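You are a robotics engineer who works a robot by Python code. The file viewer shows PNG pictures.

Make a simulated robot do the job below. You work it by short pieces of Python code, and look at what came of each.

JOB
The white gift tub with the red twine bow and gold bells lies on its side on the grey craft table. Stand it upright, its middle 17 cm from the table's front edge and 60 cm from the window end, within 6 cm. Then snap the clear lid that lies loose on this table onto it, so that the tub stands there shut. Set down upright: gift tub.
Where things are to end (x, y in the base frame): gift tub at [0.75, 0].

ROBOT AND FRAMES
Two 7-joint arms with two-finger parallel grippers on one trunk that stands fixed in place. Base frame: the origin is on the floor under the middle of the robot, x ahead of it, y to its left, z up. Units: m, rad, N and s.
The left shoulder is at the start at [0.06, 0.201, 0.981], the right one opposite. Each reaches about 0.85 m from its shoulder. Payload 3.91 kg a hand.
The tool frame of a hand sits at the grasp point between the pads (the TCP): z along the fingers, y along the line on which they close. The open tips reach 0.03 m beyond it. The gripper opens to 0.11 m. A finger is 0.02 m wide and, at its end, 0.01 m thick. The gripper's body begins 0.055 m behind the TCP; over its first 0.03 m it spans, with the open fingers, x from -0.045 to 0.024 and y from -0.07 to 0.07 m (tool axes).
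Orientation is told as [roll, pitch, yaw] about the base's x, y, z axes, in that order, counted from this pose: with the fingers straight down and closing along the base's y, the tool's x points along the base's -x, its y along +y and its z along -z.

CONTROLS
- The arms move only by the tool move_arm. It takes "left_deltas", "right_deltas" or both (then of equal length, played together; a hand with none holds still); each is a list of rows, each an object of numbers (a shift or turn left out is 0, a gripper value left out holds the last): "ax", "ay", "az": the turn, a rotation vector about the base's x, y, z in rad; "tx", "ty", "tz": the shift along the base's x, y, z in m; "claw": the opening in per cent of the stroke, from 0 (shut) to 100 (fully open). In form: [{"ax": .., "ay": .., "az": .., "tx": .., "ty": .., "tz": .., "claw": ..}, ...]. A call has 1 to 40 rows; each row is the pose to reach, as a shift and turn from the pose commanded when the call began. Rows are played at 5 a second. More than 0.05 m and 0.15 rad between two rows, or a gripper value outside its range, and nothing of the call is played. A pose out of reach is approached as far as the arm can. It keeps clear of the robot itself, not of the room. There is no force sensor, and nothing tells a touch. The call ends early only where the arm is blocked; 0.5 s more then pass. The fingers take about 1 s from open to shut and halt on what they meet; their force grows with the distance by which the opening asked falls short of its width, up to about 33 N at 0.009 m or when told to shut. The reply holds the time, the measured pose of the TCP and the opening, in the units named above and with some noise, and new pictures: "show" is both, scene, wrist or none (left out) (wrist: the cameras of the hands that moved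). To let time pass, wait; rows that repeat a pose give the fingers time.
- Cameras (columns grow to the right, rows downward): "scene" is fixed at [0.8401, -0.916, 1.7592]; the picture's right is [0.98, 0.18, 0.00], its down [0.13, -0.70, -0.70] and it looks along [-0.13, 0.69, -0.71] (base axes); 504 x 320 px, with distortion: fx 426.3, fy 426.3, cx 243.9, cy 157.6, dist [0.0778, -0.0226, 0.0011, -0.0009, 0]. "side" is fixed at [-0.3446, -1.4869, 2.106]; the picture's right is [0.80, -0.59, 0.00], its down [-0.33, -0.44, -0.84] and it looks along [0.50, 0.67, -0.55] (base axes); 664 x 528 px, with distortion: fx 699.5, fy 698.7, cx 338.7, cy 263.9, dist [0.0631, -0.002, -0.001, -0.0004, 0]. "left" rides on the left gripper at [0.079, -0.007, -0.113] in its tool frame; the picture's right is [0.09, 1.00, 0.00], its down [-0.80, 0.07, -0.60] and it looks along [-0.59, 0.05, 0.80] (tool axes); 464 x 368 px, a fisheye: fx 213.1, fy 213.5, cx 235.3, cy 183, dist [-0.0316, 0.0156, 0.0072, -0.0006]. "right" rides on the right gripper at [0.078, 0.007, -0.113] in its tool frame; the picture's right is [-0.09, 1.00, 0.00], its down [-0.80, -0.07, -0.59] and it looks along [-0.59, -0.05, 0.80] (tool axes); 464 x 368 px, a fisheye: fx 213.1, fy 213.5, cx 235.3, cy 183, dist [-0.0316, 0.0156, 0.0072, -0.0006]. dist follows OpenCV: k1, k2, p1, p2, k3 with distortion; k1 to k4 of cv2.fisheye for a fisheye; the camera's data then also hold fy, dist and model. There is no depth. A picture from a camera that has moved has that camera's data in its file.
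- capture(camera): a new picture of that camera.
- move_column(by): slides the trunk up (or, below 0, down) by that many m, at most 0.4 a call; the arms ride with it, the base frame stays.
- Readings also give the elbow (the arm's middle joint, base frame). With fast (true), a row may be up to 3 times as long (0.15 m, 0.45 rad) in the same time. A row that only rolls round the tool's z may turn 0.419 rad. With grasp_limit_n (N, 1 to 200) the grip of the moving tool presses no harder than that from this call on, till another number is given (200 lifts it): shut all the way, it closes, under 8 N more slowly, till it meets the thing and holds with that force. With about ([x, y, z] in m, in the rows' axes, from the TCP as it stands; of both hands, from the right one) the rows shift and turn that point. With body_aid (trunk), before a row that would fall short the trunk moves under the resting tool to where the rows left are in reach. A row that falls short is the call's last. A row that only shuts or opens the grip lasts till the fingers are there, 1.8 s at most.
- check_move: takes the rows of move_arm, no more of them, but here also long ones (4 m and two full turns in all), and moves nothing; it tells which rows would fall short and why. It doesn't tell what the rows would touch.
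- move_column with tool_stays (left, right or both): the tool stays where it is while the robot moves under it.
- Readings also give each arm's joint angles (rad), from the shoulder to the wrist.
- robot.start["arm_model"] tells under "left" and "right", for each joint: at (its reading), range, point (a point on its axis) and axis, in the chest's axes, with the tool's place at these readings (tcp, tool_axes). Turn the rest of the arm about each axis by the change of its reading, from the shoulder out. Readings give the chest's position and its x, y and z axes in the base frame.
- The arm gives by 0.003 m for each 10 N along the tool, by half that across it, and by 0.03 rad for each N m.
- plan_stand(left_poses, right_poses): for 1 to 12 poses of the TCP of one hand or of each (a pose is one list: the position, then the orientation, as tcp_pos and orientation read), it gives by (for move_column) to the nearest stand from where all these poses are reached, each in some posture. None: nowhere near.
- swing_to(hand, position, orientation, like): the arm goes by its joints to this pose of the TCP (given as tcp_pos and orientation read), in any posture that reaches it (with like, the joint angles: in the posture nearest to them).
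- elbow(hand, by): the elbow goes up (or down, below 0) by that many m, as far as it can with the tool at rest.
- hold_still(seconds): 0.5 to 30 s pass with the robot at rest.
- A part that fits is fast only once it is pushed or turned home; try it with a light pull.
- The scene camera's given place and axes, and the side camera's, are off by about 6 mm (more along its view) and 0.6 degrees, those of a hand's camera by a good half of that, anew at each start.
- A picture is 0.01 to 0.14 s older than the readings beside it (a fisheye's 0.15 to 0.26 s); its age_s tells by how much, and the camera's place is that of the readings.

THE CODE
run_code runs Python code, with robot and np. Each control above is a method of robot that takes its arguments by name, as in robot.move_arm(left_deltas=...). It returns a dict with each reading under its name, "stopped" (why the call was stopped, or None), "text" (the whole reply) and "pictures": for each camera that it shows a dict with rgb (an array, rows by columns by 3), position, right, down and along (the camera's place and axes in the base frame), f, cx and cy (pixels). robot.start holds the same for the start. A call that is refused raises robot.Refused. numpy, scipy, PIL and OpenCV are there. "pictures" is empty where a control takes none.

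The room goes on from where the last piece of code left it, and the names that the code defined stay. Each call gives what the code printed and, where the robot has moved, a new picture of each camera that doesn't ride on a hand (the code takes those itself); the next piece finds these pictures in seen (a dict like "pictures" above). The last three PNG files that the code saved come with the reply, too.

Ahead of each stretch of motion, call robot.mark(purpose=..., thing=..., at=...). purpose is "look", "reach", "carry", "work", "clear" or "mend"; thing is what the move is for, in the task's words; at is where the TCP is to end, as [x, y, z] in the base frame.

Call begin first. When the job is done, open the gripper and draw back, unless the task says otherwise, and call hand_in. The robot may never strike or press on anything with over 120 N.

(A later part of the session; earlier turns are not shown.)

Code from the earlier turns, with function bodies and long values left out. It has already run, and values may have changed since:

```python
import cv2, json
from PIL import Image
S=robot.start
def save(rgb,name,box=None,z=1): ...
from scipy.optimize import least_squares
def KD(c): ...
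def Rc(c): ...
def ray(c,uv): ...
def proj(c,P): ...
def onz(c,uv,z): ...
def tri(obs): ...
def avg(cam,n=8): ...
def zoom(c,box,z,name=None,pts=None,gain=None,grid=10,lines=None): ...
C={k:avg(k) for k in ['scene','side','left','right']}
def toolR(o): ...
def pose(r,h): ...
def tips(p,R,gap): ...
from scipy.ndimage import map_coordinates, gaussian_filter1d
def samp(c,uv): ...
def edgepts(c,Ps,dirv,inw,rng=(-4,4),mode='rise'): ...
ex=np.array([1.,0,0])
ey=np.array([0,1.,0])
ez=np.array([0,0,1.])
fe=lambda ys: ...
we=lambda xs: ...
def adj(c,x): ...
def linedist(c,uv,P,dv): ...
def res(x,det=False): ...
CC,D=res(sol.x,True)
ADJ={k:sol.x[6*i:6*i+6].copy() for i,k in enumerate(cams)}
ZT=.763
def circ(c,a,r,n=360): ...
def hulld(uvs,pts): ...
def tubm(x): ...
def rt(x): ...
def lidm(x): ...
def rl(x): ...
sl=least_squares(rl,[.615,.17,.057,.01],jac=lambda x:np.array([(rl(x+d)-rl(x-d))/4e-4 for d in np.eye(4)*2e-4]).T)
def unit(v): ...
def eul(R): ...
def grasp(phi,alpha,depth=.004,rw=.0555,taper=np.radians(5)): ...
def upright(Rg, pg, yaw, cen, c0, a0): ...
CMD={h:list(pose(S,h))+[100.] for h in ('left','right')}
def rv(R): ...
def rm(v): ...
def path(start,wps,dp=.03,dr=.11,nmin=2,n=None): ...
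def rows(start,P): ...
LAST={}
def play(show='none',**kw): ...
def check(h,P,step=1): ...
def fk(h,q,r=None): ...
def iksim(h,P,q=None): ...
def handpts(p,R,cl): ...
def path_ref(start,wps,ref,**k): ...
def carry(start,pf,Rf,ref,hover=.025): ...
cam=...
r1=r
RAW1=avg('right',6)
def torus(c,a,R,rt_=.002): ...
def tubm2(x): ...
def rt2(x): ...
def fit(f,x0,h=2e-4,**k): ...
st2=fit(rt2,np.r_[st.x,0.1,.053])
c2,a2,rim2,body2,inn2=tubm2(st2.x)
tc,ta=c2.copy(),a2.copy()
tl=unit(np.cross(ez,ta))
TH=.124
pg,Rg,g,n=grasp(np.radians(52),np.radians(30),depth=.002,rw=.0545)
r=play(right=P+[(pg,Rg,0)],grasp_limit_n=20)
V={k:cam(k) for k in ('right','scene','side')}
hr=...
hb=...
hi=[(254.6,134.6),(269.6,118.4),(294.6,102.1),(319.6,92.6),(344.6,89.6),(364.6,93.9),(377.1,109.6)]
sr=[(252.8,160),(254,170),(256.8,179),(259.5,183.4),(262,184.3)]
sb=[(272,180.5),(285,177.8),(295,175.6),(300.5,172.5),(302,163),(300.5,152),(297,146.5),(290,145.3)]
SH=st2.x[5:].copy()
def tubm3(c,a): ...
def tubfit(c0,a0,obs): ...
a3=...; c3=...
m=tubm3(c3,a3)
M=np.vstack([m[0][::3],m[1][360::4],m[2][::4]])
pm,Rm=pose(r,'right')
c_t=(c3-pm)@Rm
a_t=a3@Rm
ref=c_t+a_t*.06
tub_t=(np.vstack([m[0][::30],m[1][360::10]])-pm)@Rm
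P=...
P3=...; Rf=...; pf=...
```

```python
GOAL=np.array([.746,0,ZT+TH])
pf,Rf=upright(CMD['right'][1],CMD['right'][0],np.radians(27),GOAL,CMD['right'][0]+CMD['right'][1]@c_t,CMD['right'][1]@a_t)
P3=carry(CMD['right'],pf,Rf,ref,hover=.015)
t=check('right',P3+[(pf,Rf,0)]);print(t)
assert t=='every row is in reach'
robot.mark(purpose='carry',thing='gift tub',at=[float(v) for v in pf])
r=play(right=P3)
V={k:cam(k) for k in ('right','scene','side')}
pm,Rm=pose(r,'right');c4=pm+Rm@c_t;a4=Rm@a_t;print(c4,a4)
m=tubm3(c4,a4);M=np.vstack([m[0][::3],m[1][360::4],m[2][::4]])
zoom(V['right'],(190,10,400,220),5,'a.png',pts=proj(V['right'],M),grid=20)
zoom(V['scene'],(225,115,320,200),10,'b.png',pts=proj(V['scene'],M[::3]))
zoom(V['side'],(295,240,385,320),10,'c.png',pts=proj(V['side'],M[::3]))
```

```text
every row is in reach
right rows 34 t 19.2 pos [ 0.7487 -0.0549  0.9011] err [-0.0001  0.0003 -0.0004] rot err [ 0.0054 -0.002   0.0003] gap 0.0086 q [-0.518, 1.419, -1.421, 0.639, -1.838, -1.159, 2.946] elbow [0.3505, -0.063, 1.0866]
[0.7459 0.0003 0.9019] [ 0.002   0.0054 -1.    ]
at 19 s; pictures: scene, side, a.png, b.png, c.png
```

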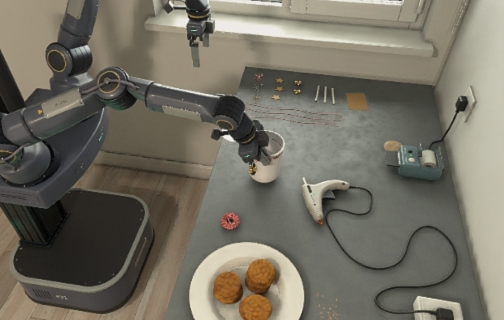

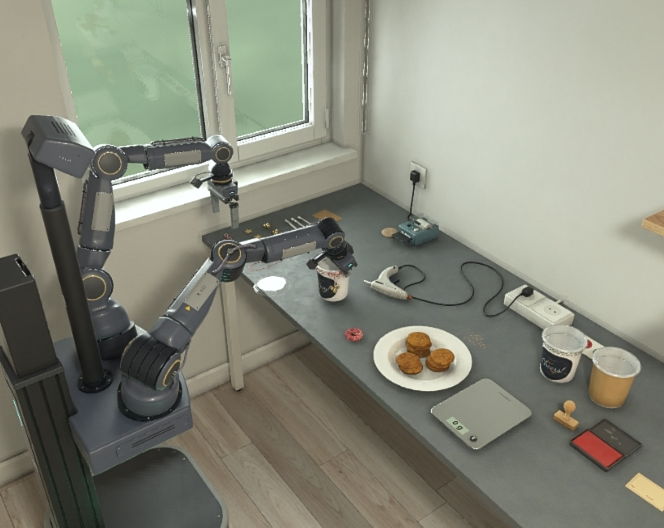

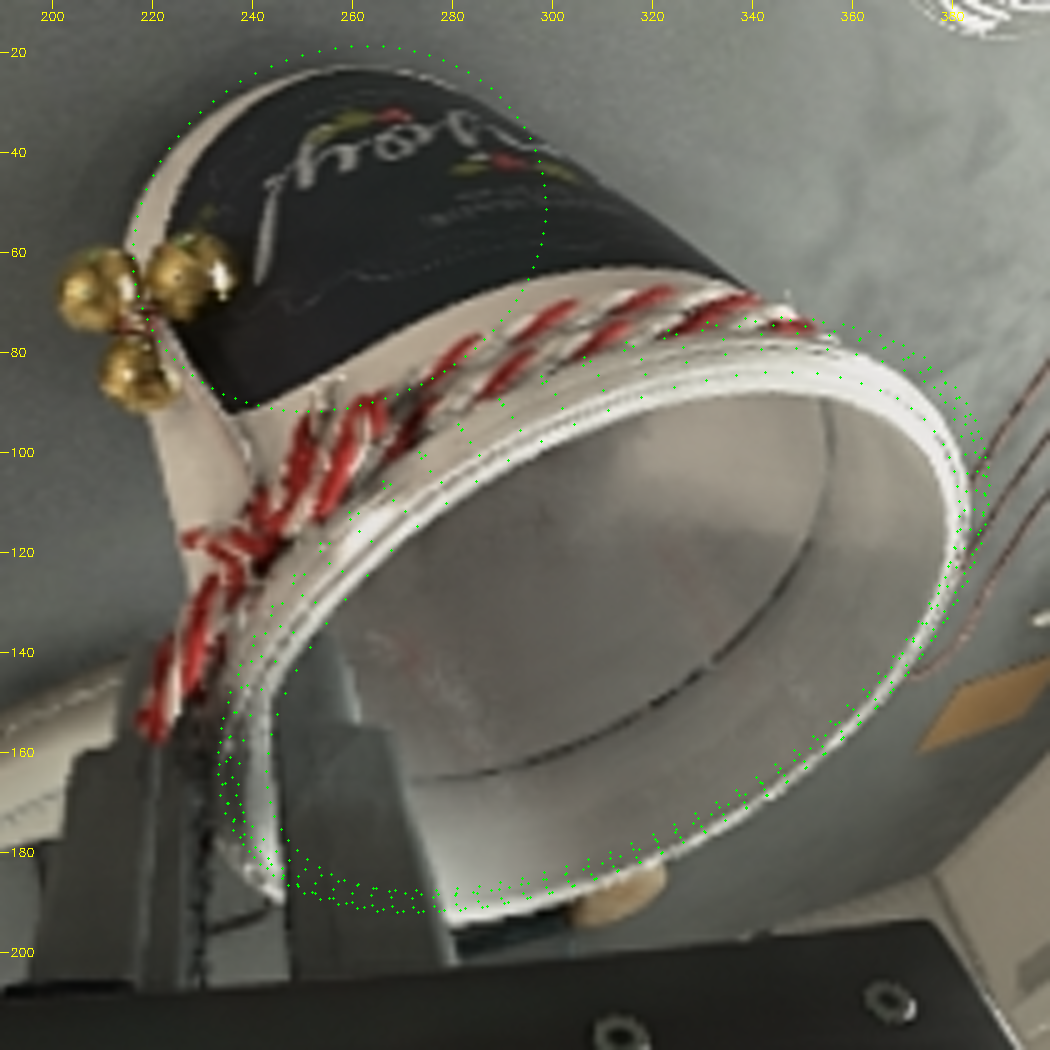

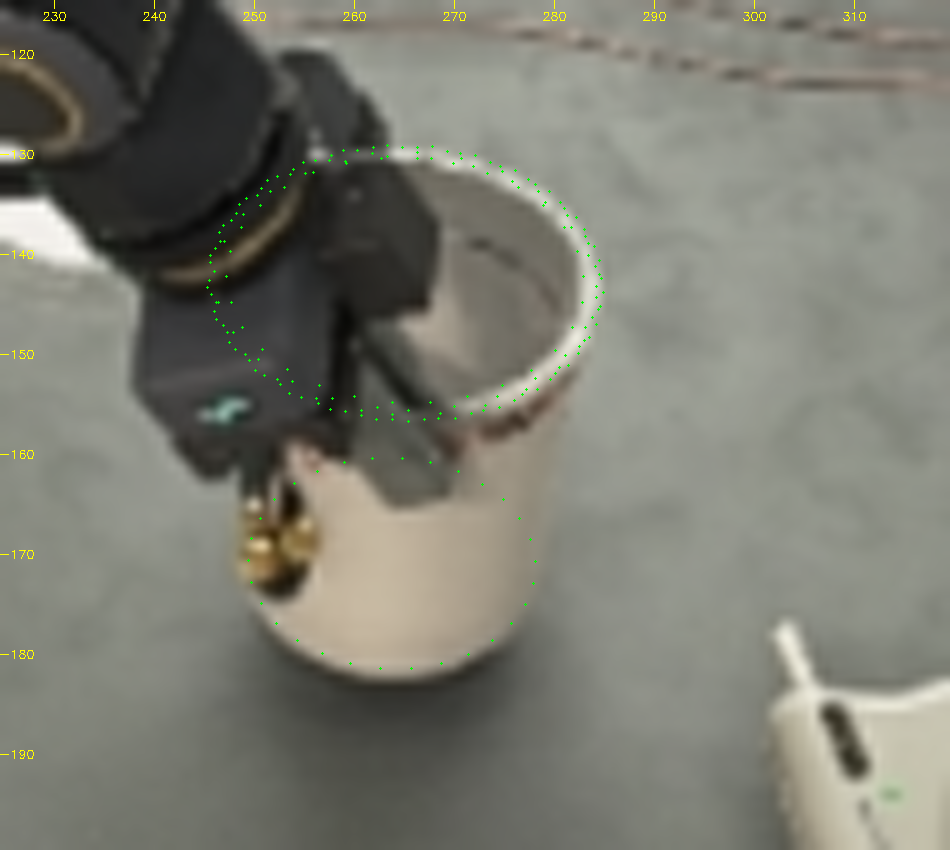

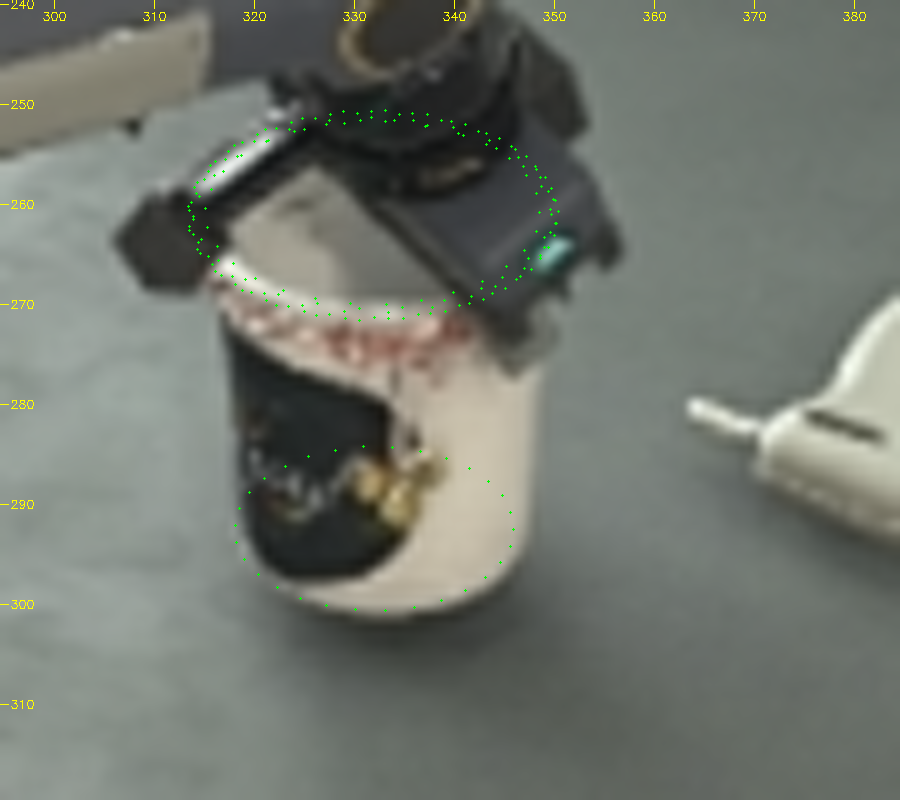

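```python
def rel(c,p,R): return (c['position']-p)@R,rv(Rc(c)@R)
print(rel(C['right'],*pose(S,'right')));print(rel(RAW1,*pose(r1,'right')))
for i in range(4):
    q=robot.capture(camera='right')['pictures']['right'];print(rel(q,*pose(r,'right')),q['position'])
print(rel(C['left'],*pose(S,'left')))
for i in range(2):
    q=robot.capture(camera='left')['pictures']['left'];print(rel(q,*pose(r,'left')),q['position'])
print(r['text'])
```

```text
(array([ 0.0782,  0.006 , -0.1126]), array([ 0.4834,  0.522 , -1.595 ]))
(array([ 0.0785,  0.0066, -0.112 ]), array([ 0.483 ,  0.5255, -1.5971]))
(array([ 0.0767,  0.0061, -0.1144]), array([ 0.4781,  0.5262, -1.5961])) [ 0.6308 -0.0714  0.9706]
(array([ 0.0767,  0.0061, -0.1144]), array([ 0.4781,  0.5262, -1.5961])) [ 0.6308 -0.0714  0.9706]
(array([ 0.0767,  0.0061, -0.1144]), array([ 0.4781,  0.5262, -1.5961])) [ 0.6308 -0.0714  0.9706]
(array([ 0.0767,  0.0061, -0.1144]), array([ 0.4781,  0.5262, -1.5961])) [ 0.6308 -0.0714  0.9706]
(array([ 0.079 , -0.0055, -0.1131]), array([ 0.5149,  0.4695, -1.4294]))
(array([ 0.0786, -0.0049, -0.1135]), array([ 0.513 ,  0.4699, -1.4289])) [0.4256 0.2255 1.1676]
(array([ 0.0786, -0.0049, -0.1135]), array([ 0.513 ,  0.4699, -1.4289])) [0.4256 0.2255 1.1676]
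t: 19.2
left_tcp_pos: [0.5041, 0.2303, 1.054]
left_orientation: [-0.001, 0.001, 0.0]
left_finger_gap: 0.1099
left_joint angles: [-0.168, 0.415, -0.019, 1.274, -0.339, 1.51, 0.18]
left_elbow: [0.1966, 0.2851, 1.2783]
right_tcp_pos: [0.7487, -0.0549, 0.9011]
right_orientation: [0.236, -0.438, -0.037]
right_finger_gap: 0.0086
right_joint angles: [-0.518, 1.419, -1.421, 0.639, -1.838, -1.159, 2.946]
right_elbow: [0.3505, -0.063, 1.0866]
right joints allow a turn about the tool's z of: [0.0, -6.109]
trunk travel left (down, up): [-0.425, 0.165]
chest position: [0.0022, 0.0005, 0.9802]
chest axes: [[1.0, 0.0, -0.0026], [0.0, 1.0, -0.0006], [0.0026, 0.0006, 1.0]]
at 19 s; pictures: none, as the robot has not moved
```

```python
MOUNT={}
for h in ('left','right'):
    p,R=pose(S,h);MOUNT[h]=((CC[h]['position']-p)@R,Rc(CC[h])@R)
def cam(k,n=4):
    c=avg(k,n)
    if k in MOUNT:
        p,R=pose(LAST['r'],k);c['raw']={q:c[q] for q in('position','right','down','along')};c['tcp']=(p,R)
        c['position']=p+R@MOUNT[k][0];c['right'],c['down'],c['along']=MOUNT[k][1]@R.T;return c
    return adj(c,ADJ[k])
r=play(right=path(CMD['right'],[(pf+ez*.0005,Rf,0)],n=4))
V={k:cam(k) for k in ('right','scene','side')}
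m=tubm3(GOAL,-ez);M=np.vstack([m[0][::3],m[1][360::4],m[2][::4]])
zoom(V['right'],(190,0,420,220),5,'a.png',pts=proj(V['right'],M),grid=20)
Image.fromarray(np.hstack([zoom(V['scene'],(235,120,300,200),10,pts=proj(V['scene'],M[::3])),zoom(V['side'],(300,240,365,320),10,pts=proj(V['side'],M[::3]))])).save('b.png')
```

```text
right rows 4 t 20.4 pos [ 0.7486 -0.0547  0.889 ] err [-0.0002  0.0005  0.002 ] rot err [ 0.0036 -0.0019 -0.0005] gap 0.0086 q [-0.518, 1.436, -1.41, 0.656, -1.829, -1.134, 2.93] elbow [0.3505, -0.0616, 1.0817]
at 20 s; pictures: scene, side, a.png, b.png
```

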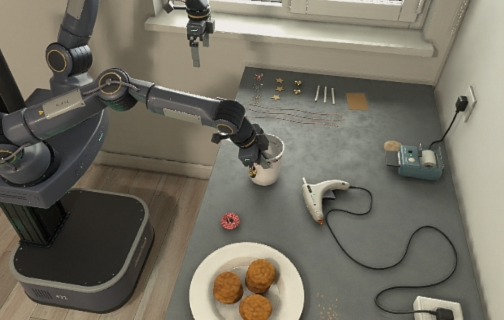

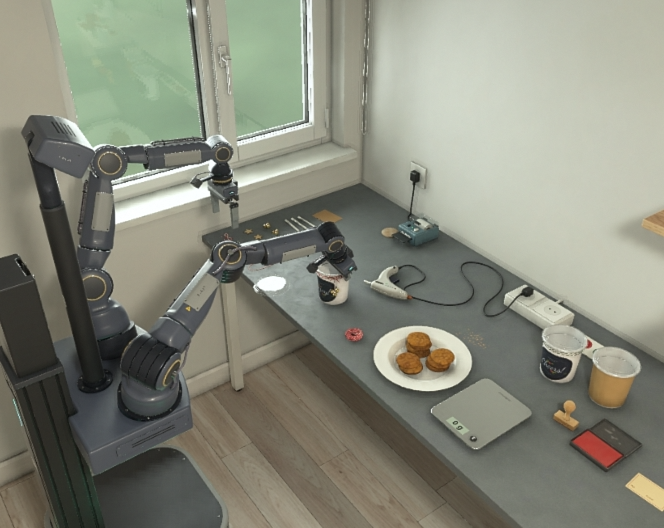

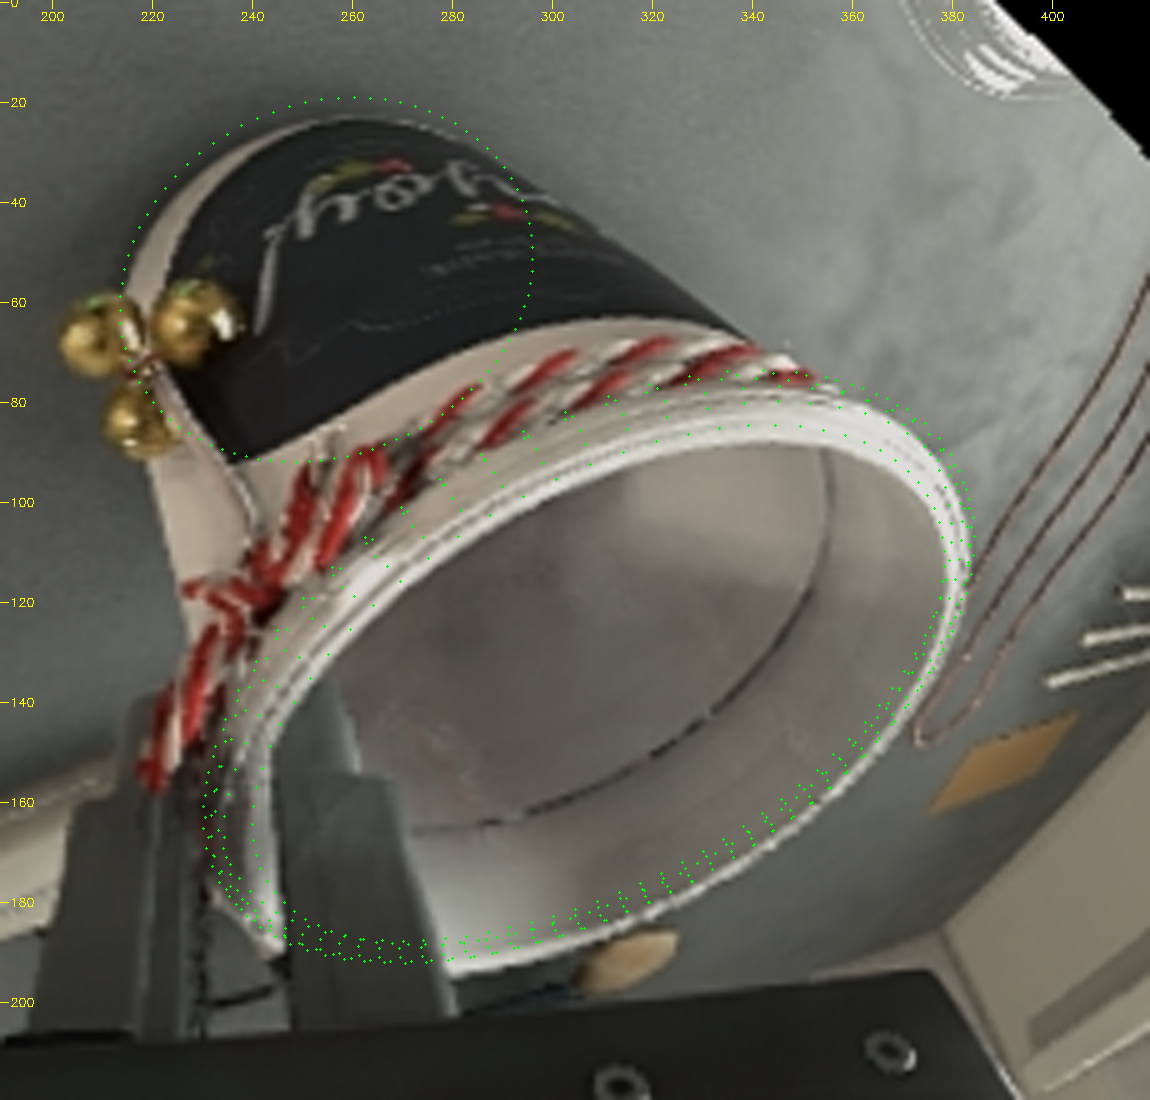

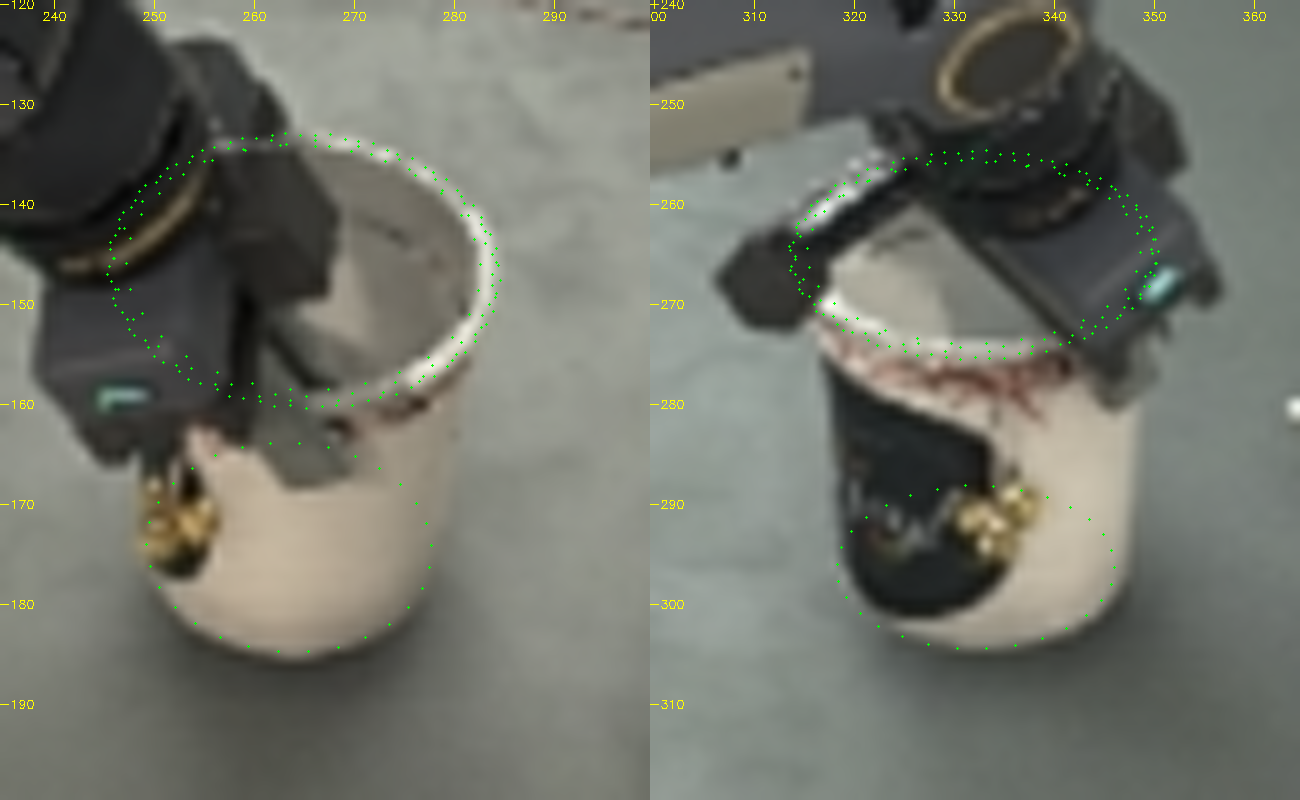

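```python
def vcam(h,p,R):
    c=dict(C[h]);c['position']=p+R@MOUNT[h][0];c['right'],c['down'],c['along']=MOUNT[h][1]@R.T;return c
ring=circ(GOAL+ez*.002,ez,.06,8)
for pw in ([.71,-.14,.96],[.73,-.13,.97],[.74,-.12,.97]):
    pw=np.array(pw);uv=proj(vcam('right',pw,Rf),ring);print(pw,uv.min(0),uv.max(0))
    P=path(CMD['right'],[(pf+np.array([-.003,0,.05]),Rf,30),(pw,Rf,30)]);print(np.round(iksim('right',P)[-1][0],2),check('right',P))
LC=np.array([sl.x[0],sl.x[1],ZT])
for s in (1,-1):
    RL=np.c_[s*ey,s*ez,ex];pL=np.array([.50,.169,.775])
    P=path(CMD['left'],[(pL,RL,40)]);o=iksim('left',P)
    print(s,len(P),check('left',P))
    for x in o[3::5]+[o[-1]]:print('  ',np.round(x[0],2),np.round(x[1],2),np.round(x[2],2))
    R2=rm(ez*np.radians(-15))@RL;P2=path(P[-1],[(np.array([.55,.169,.77]),RL,0),(np.array([.55,.16,.90]),RL,0),(np.array([.675,.02,.90]),R2,0)]);o=iksim('left',P+P2)
    print('  end',np.round(o[-1][0],2),np.round(o[-1][1],2),check('left',P+P2,2))
```

```text
[ 0.71 -0.14  0.96] [296.2968  66.8021] [380.3023 142.89  ]
[-0.56  1.24 -1.45  0.89 -1.86 -1.24  2.72] every row is in reach
[ 0.73 -0.13  0.97] [286.5762  43.5796] [375.5286 128.2986]
[-0.49  1.26 -1.45  0.72 -1.87 -1.28  2.82] every row is in reach
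[ 0.74 -0.12  0.97] [278.3651  33.2544] [372.5803 123.8451]
[-0.46  1.28 -1.45  0.62 -1.87 -1.29  2.88] every row is in reach
1 23 every row is in reach
   [-0.23  0.37 -0.02  1.5  -0.53  1.25  0.2 ] [0.18 0.28 1.29] [0.47 0.19 1.22]
   [-0.39  0.37 -0.12  1.94 -1.16  0.79  0.56] [0.17 0.27 1.29] [0.4  0.14 1.11]
   [-0.46  0.63 -0.24  2.23 -2.26  0.89  1.45] [0.24 0.21 1.27] [0.34 0.13 0.98]
   [-0.36  1.13 -0.34  2.25 -2.8   1.56  1.73] [0.35 0.15 1.15] [0.3  0.15 0.84]
   [-0.33  1.39 -0.44  2.14 -2.91  1.83  1.73] [0.38 0.12 1.07] [0.29 0.17 0.78]
  end [-0.55  1.13 -0.45  1.64 -3.08  1.04  1.62] [0.32 0.1  1.17] left hand would fall short: row 16, 17, 18, 19, 20 (row 16: the arm would meet the other arm; short by 0.009 m and 0.017 rad; another posture of the arm reaches the last pose; with body_aid the robot looks for a place from which the rows are in reach)
-1 23 every row is in reach
   [-0.1   0.33 -0.02  1.49 -0.23  1.18  0.28] [0.17 0.3  1.28] [0.47 0.25 1.22]
   [0.07 0.25 0.02 1.93 0.09 0.44 0.24] [0.14 0.32 1.29] [0.4  0.27 1.11]
   [ 1.01  0.73  1.03  2.25  0.34 -0.49 -0.15] [0.18 0.47 1.15] [0.34 0.26 0.98]
   [ 1.13  1.5   0.96  2.27 -0.4  -1.09 -0.02] [0.2 0.5 0.9] [0.3  0.2  0.84]
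   [ 1.16  1.79  0.86  2.14 -0.78 -1.23  0.11] [0.19 0.46 0.81] [0.29 0.17 0.77]
  end [ 0.55  1.65  1.26  1.64 -0.24 -0.88 -0.02] [0.35 0.36 0.9 ] every row is in reach
at 20 s; pictures: scene, side
```

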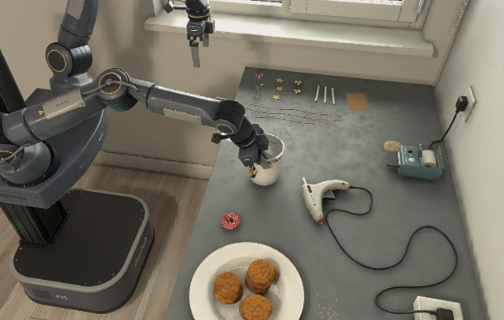

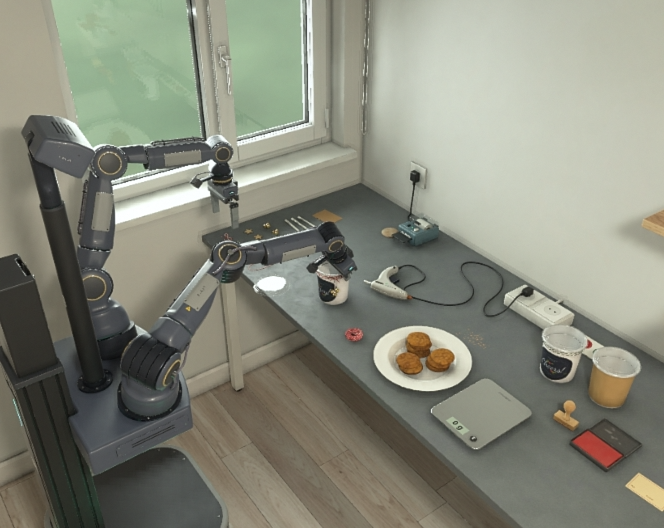

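```python
pw=np.array([.715,-.135,.962])
robot.mark(purpose='clear',thing='gift tub',at=[float(v) for v in pw])
o=(CMD['right'][0],Rf,26)
P=[o]+path(o,[(pf+np.array([-.002,-.002,.052]),Rf,26),(pw,Rf,26)],dp=.022)
r=play(right=P)
V={k:cam(k) for k in ('right','scene','side')};V2=V
m=tubm3(GOAL,-ez);M=np.vstack([m[0][::3],m[1][360::4],m[2][::4]])
zoom(V['right'],(250,0,464,170),6,'a.png',pts=proj(V['right'],M),grid=20)
zoom(V['scene'],(130,0,460,100),4,'b.png',grid=20)
zoom(V['side'],(60,110,380,300),4,'c.png',grid=20)
```

```text
right rows 10 t 23.2 pos [ 0.7146 -0.1333  0.9629] err [-0.0004  0.0017  0.0009] rot err [ 0.0036 -0.0019 -0.0005] gap 0.0287 q [-0.565, 1.244, -1.447, 0.873, -1.866, -1.241, 2.738] elbow [0.3337, -0.0773, 1.1416]
at 23 s; pictures: scene, side, a.png, b.png, c.png
```

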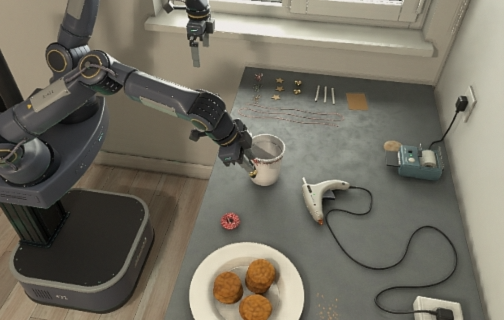

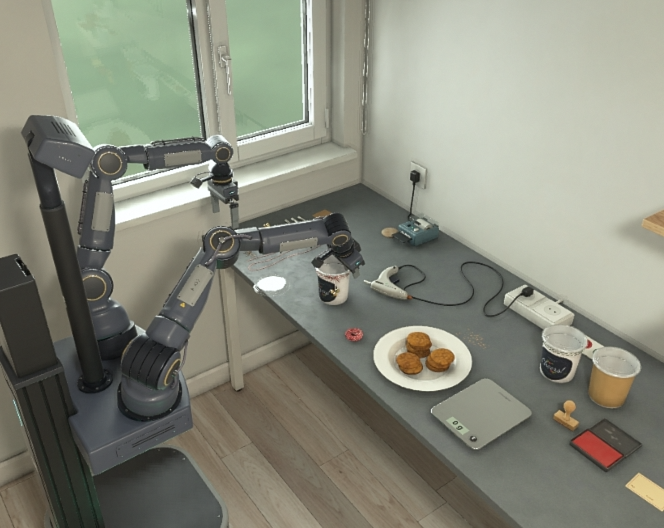

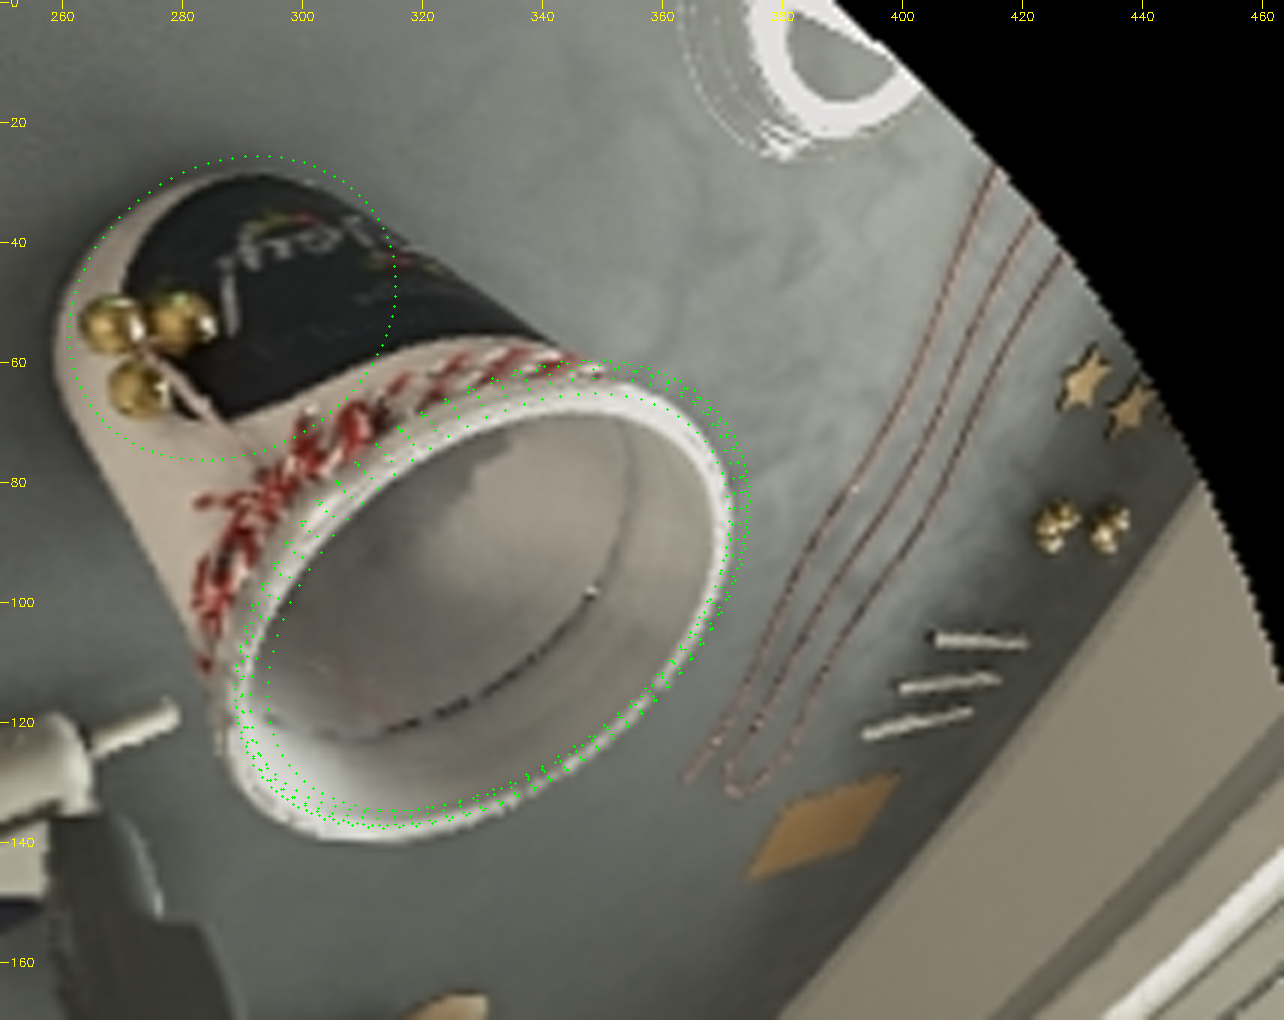

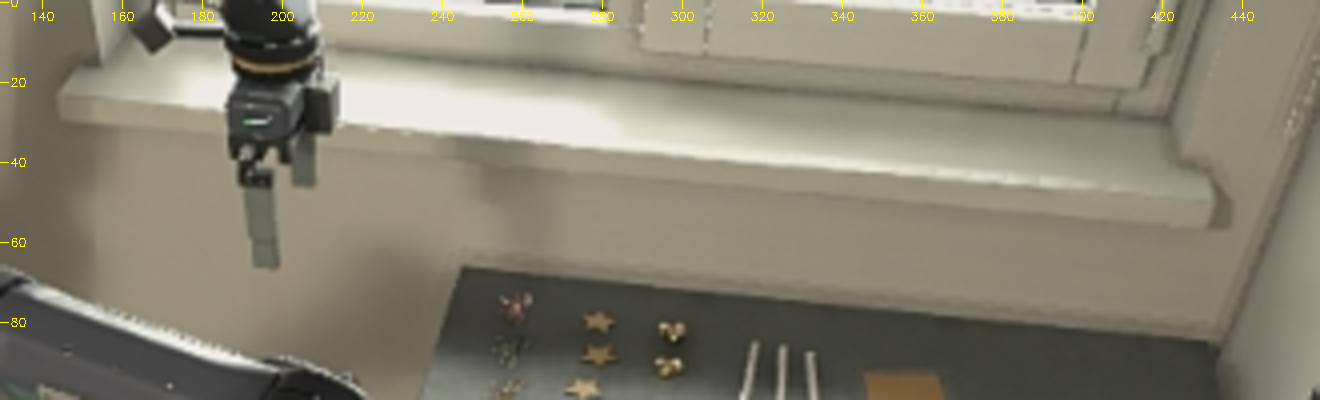

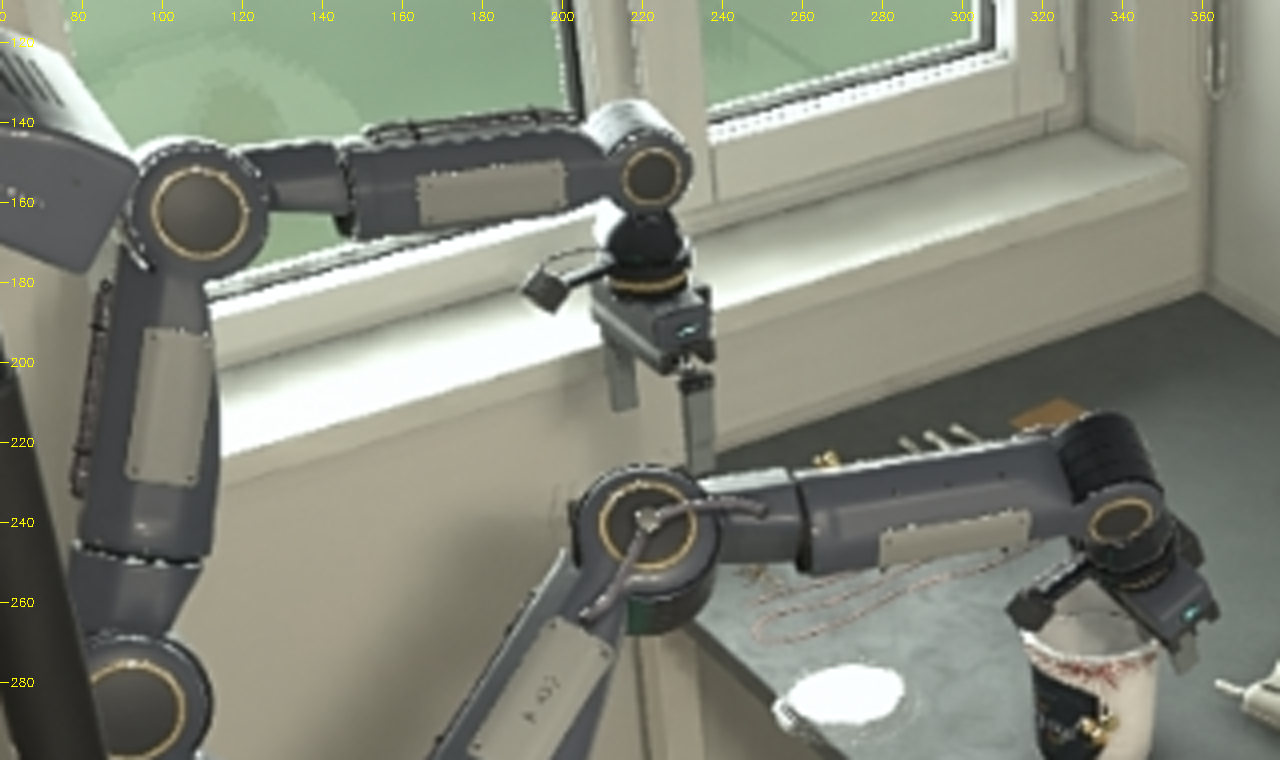

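```python
print('sill',tri([(CC['scene'],(432,48)),(CC['side'],(356,151.5))]))
ps=tri([(CC['scene'],(432,48)),(CC['side'],(356,151.5))])[0];print(onz(CC['scene'],np.array([144,22.5]),ps[2]))
def snap(c,pts3,sign=-1,rng=5,n=60,mask=None):
    """snap the convex outline of projected pts3 to the strongest edge"""
    uv=proj(c,pts3);h=cv2.convexHull(uv.astype(np.float32)).reshape(-1,2).astype(float);h=np.vstack([h,h[:1]])
    L=np.r_[0,np.cumsum(np.linalg.norm(np.diff(h,axis=0),axis=1))];cen=uv.mean(0);out=[]
    at=lambda s:np.array([np.interp(s%L[-1],L,h[:,0]),np.interp(s%L[-1],L,h[:,1])])
    for s0 in np.linspace(0,L[-1],n,endpoint=False):
        u=at(s0);t=unit(at(s0+1.5)-at(s0-1.5));nn=np.array([-t[1],t[0]]);nn*=np.sign(nn@(u-cen))
        if mask and not mask(u):continue
        s=np.arange(-rng,rng,.1);pr=np.mean([samp(c,u+s[:,None]*nn+k*t) for k in(-.7,0,.7)],0).sum(1)
        gd=sign*gaussian_filter1d(np.gradient(pr),3);i=gd.argmax()
        if 3<i<len(s)-4:out.append(u+s[i]*nn)
    return np.array(out)
g0=GOAL+np.array([.002,-.003,0]);m=tubm3(g0,-ez)
e_rim=snap(V2['right'],m[0],rng=4,mask=lambda u:u[0]+.6*u[1]>400 or u[1]>126)
e_in=snap(V2['right'],m[2],1,rng=4,mask=lambda u:(u[1]<105 or u[0]>350))
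e_b=np.array([(258.6,58),(260,49),(265,41),(273,33),(282,29),(291,28.3),(301,30.3),(313,37.5),(328,48),(340,56),(261.3,69),(270,86),(280,103)])
e_sc=snap(V2['scene'],m[0],rng=2,n=30,mask=lambda u:u[1]<151 and u[0]>256)
e_sb=snap(V2['scene'],m[1],rng=2,n=50,mask=lambda u:u[1]>163 and (u[0]>256 or u[1]>179))
e_sd=snap(V2['side'],m[1],rng=2,n=50,mask=lambda u:u[1]>280 and (u[0]>325 or u[1]>301))
def tm(x): 
    c=np.array([x[0],x[1],ZT+x[2]]);return torus(c,-ez,x[3]),np.vstack([circ(c,ez,x[4]),circ(c-ez*x[2],ez,x[5])]),circ(c-ez*.001,ez,x[6])
def f(x):
    m=tm(x);k=V2['right']
    return np.r_[hulld(proj(k,m[0]),e_rim),hulld(proj(k,m[1]),e_b),hulld(proj(k,m[2]),e_in),hulld(proj(V2['scene'],m[0]),e_sc),hulld(proj(V2['scene'],m[1]),e_sb),hulld(proj(V2['side'],m[1]),e_sd)]
s=fit(f,np.array([g0[0],g0[1],.124,.058,.055,.045,.0525]),loss='soft_l1',f_scale=.5);print(s.x,np.round(s.fun,1));TUB=s.x.copy()
m=tm(TUB);zoom(V2['right'],(250,15,390,150),8,'a.png',lines=[(proj(V2['right'],np.vstack([m[0][::5],m[1][360::5],m[2][::5]])),(0,255,0)),(np.vstack([e_rim,e_in,e_b]),(255,0,0))])
# glare disc on the lid
gs={k:snap(CC[k],circ(np.array([.62,.169,.77]),ez,.048),rng=3,n=24) for k in('scene','side','right')}
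f=lambda x:np.concatenate([hulld(proj(CC[k],circ(x[:3],ez,x[3])),p) for k,p in gs.items()])
s=fit(f,np.array([.62,.169,.77,.048]),loss='soft_l1',f_scale=.3);print('panel',s.x,np.round(s.fun,1))
def ikpost(h,p,R,q0,ey_):
    def f(q):
        a_,Ra,pts,_=fk(h,q);U,_,V_=np.linalg.svd(Ra);return np.r_[p-a_,rv(R@(U@V_).T)*.3,(pts[3][1]-ey_)*.3]
    s=least_squares(f,q0);return s.x,s.cost
pL=np.array([.51,.169,.782])
for sg in (1,-1):
    RL=np.c_[sg*ey,sg*ez,ex]
    for e in (.25,.33,.4):
        q,cst=ikpost('left',pL,RL,[.2,1.4,.2,2.1,0,-1.6,-sg*1.2],e);print(sg,e,np.round(q,2),'%.1e'%cst,fk('left',q)[2][3])
```

```text
sill (array([1.2641, 0.5412, 0.9405]), [array([-0.3,  1.1]), array([-0.3, -1. ])])
[0.191  0.5467 0.9405]
[ 0.7482 -0.0046  0.1259  0.0572  0.0547  0.0437  0.0523] [ 0.1  0.6  0.2  0.4  0.3  0.3  0.2  0.3  0.3  0.   0.1  0.1  0.2  0.1 -0.2 -0.2 -0.  -0.2 -0.1  0.2  0.   0.1 -0.1  0.1 -0.1 -0.5 -0.3  0.1 -0.3 -0.   0.1 -0.1  0.2
 -0.4 -0.2  0.5  0.   0.1  0.4 -0.1 -0.6 -0.2 -0.1 -1.2 -0.7  1.  -0.   0.   0.   0.  -0.2 -0.   0.1  0.   0.   0.1  0.1  0.1  0.   0.1  0.  -0.   0.  -0.1  0.2 -0.1
  0.1  0.1 -0.  -0.  -0.1 -0.  -0.   0.1 -0.2 -0.1 -0.1 -0.1  0.1 -0.1 -0.  -0.1 -0.1  0.1 -0.4 -0.6 -0.3 -0.5 -0.5 -0.3 -0.3 -0.2 -0.3 -0.4 -0.1 -0.  -0.   0.2  0.7
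  0.4  0.5  0.3  0.3  0.1 -0.   0.3  0.  -0.1 -0.1  0.2  0.3  0.3  0.1 -0.1 -0.2  0.2  0.2  0.1  0.2  0.  -0.  -0.1 -0.   0.  -0.7]
panel [0.619  0.1652 0.7733 0.0443] [ 0.7  0.6  0.6  0.2 -1.2 -0.8 -0.4 -0.3 -0.2  0.3  0.2  0.   0.1  0.4  0.  -0.3 -0.1 -0.4  0.1  0.5  0.7  0.5  0.7 -0.2 -0.1 -0.3 -0.5 -0.3 -0.4 -1.4 -1.4 -0.6  0.5
  0.4  0.3  0.6  0.4  0.8  1.1  0.7  0.1  0.1 -0.3 -0.9 -1.6 -0.8 -0.3  1.1  1.   1.1  1.2  1.2  0.9 -1.1 -1.   0.1 -0.4  0.2  0.1  0.2  0.   0.1  0.2 -0.1 -0.5 -0.9
 -1.1 -0.1  0.1  0.8  1. ]
1 0.25 [ 0.04  1.26 -0.1   2.13 -0.08 -1.82 -1.84] 9.2e-19 [0.3815 0.25   1.0733]
1 0.33 [ 0.31  1.26  0.15  2.13 -0.27 -1.77 -2.13] 1.8e-17 [0.3667 0.33   1.0419]
1 0.4 [ 0.59  1.34  0.41  2.13 -0.45 -1.66 -2.41] 1.6e-28 [0.3337 0.4    0.9895]
-1 0.25 [ 0.04  1.26 -0.1   2.13 -0.08 -1.82  1.3 ] 1.8e-25 [0.3815 0.25   1.0733]
-1 0.33 [ 0.31  1.26  0.15  2.13 -0.27 -1.77  1.02] 5.5e-24 [0.3667 0.33   1.0419]
-1 0.4 [ 0.59  1.34  0.41  2.13 -0.45 -1.66  0.73] 6.3e-21 [0.3337 0.4    0.9896]
at 23 s; pictures: a.png
```

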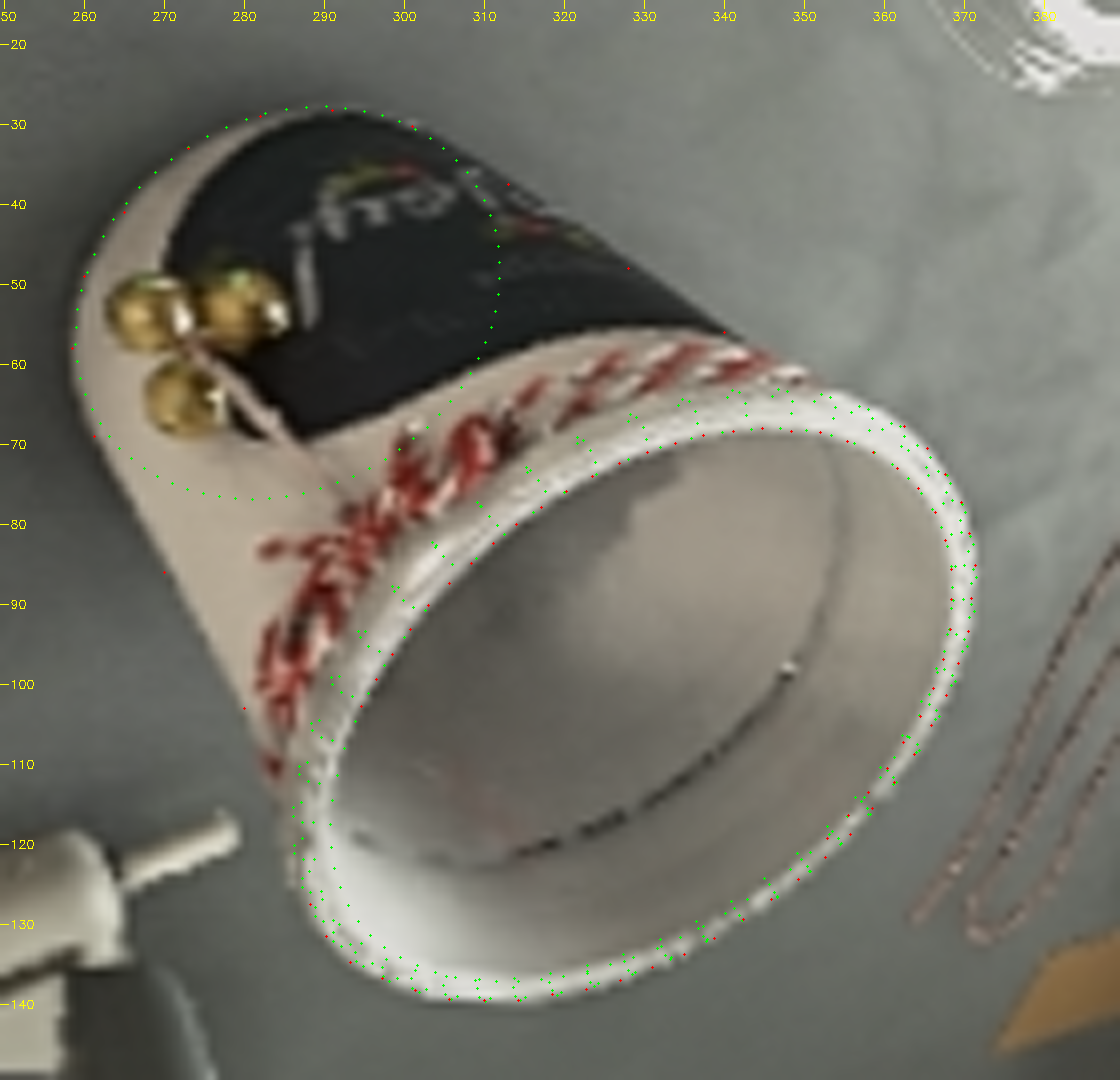

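```python
def ortho(R): U,_,V_=np.linalg.svd(R);return U@V_
qL=np.array(LAST['r']['left_joint angles'])
def jointpath(h,q0,q1,pend,Rend,cl,k=8,mix=.6):
    p0,R0,c0=CMD[h];W=[]
    for s in np.arange(1,k+1)/k:
        p,R,_,_=fk(h,q0+(q1-q0)*s);p=(1-mix)*p+mix*(p0+(pend-p0)*s)
        W.append((p,ortho(R),c0+(cl-c0)*s))
    W[-1]=(pend,Rend,cl);return path(CMD[h],W)
PL={}
for sg,e in ((1,.3),(-1,.3)):
    RL=np.c_[sg*ey,sg*ez,ex];q1,_=ikpost('left',pL,RL,[.2,1.4,.2,2.1,0,-1.6,-sg*1.2],e)
    for mix in (.5,1):
        P=jointpath('left',qL,q1,pL,RL,36,mix=mix);o=iksim('left',P);PL[sg,mix]=P
        clr=min(np.min(np.hypot(np.maximum(.555-H[:,0],0),np.maximum(H[:,2]-.775,0))) for H in [handpts(*w) for w in P])
        print(sg,mix,len(P),'max elbow y %.2f'%max(x[1][1] for x in o),'clear %.3f'%clr,'maxjump %.2f'%max(np.abs(a_[0]-b_[0]).max() for a_,b_ in zip(o,o[1:])),np.round(o[-1][0],2),np.round(o[-1][1],2),check('left',P))
        R2=rm(ez*np.radians(-15))@RL;P2=path(P[-1],[(np.array([.545,.169,.77]),RL,0),(np.array([.55,.16,.90]),RL,0),(np.array([.675,.015,.905]),R2,0)]);o=iksim('left',P+P2)
        print('    end',np.round(o[-1][0],2),np.round(o[-1][1],2),check('left',P+P2,2))
```

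```text
1 0.5 28 max elbow y 0.32 clear 0.000 maxjump 0.18 [-0.25  1.33 -0.37  2.13  0.15 -1.81 -1.52] [0.38 0.15 1.08] every row is in reach
    end [-0.48  1.1  -0.34  1.64  0.05 -1.03 -1.63] [0.33 0.12 1.17] every row is in reach
1 1 28 max elbow y 0.35 clear 0.015 maxjump 0.18 [ 0.17  1.25  0.02  2.13 -0.17 -1.8  -1.98] [0.38 0.29 1.06] every row is in reach
    end [-0.09  1.07  0.2   1.64 -0.05 -1.03 -2.07] [0.36 0.23 1.14] every row is in reach
-1 0.5 24 max elbow y 0.39 clear 0.000 maxjump 0.17 [ 0.57  1.33  0.39  2.13 -0.44 -1.67  0.76] [0.34 0.39 0.99] every row is in reach
    end [ 0.22  1.2   0.65  1.64 -0.13 -1.    0.68] [0.37 0.31 1.07] every row is in reach
-1 1 24 max elbow y 0.48 clear 0.015 maxjump 0.23 [ 0.91  1.54  0.69  2.13 -0.64 -1.45  0.39] [0.27 0.46 0.9 ] every row is in reach
    end [ 0.43  1.42  1.01  1.64 -0.2  -0.95  0.3 ] [0.36 0.35 0.98] every row is in reach
at 23 s; pictures: scene, side
```

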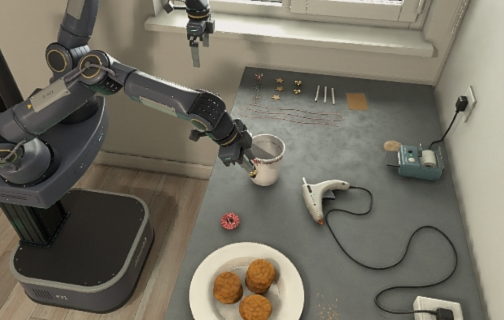

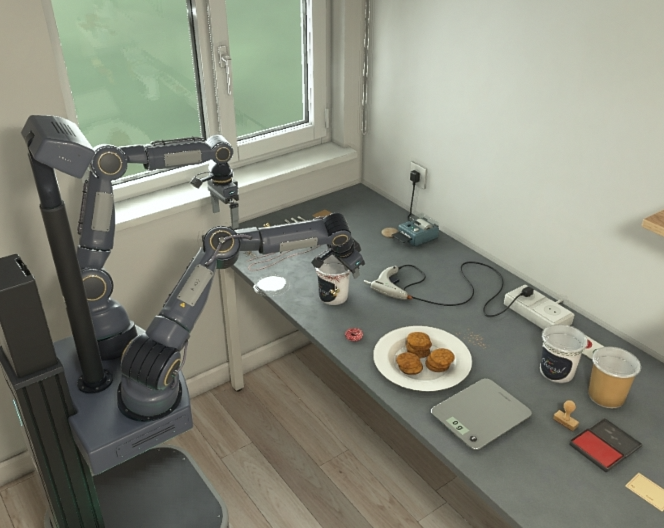

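```python
RL=np.c_[ey,ez,ex]
robot.mark(purpose='reach',thing='clear lid',at=[.545,.168,.769])
r=play(left=PL[1,1])
V={k:cam(k,6) for k in ('left','scene','side')};V3=V
ML=np.vstack([circ(np.array([.62,.168,ZT]),ez,.06,60),circ(np.array([.62,.168,ZT+.01]),ez,.047,60)])
zoom(V['left'],(0,0,464,368),2,'a.png',pts=proj(V['left'],ML),grid=40)
uv=proj(V['left'],ML);print(uv.min(0),uv.max(0))
x0,y0=(uv.min(0)-25).astype(int);x1,y1=(uv.max(0)+30).astype(int)
Image.fromarray(np.hstack([zoom(V['left'],(x0,y0,x1,y1),8),zoom(V['left'],(x0,y0,x1,y1),8,pts=uv)])).save('b.png')
```

```text
left rows 28 t 30.4 pos [0.508  0.1688 0.7821] err [-0.002  -0.0002  0.0001] rot err [-0.001   0.0008 -0.0042] gap 0.0399 q [0.19, 1.246, 0.031, 2.145, -0.19, -1.808, -1.997] elbow [0.3745, 0.2959, 1.0613]
[211.4745  67.338 ] [229.7609 174.6582]
at 30 s; pictures: scene, side, a.png, b.png
```

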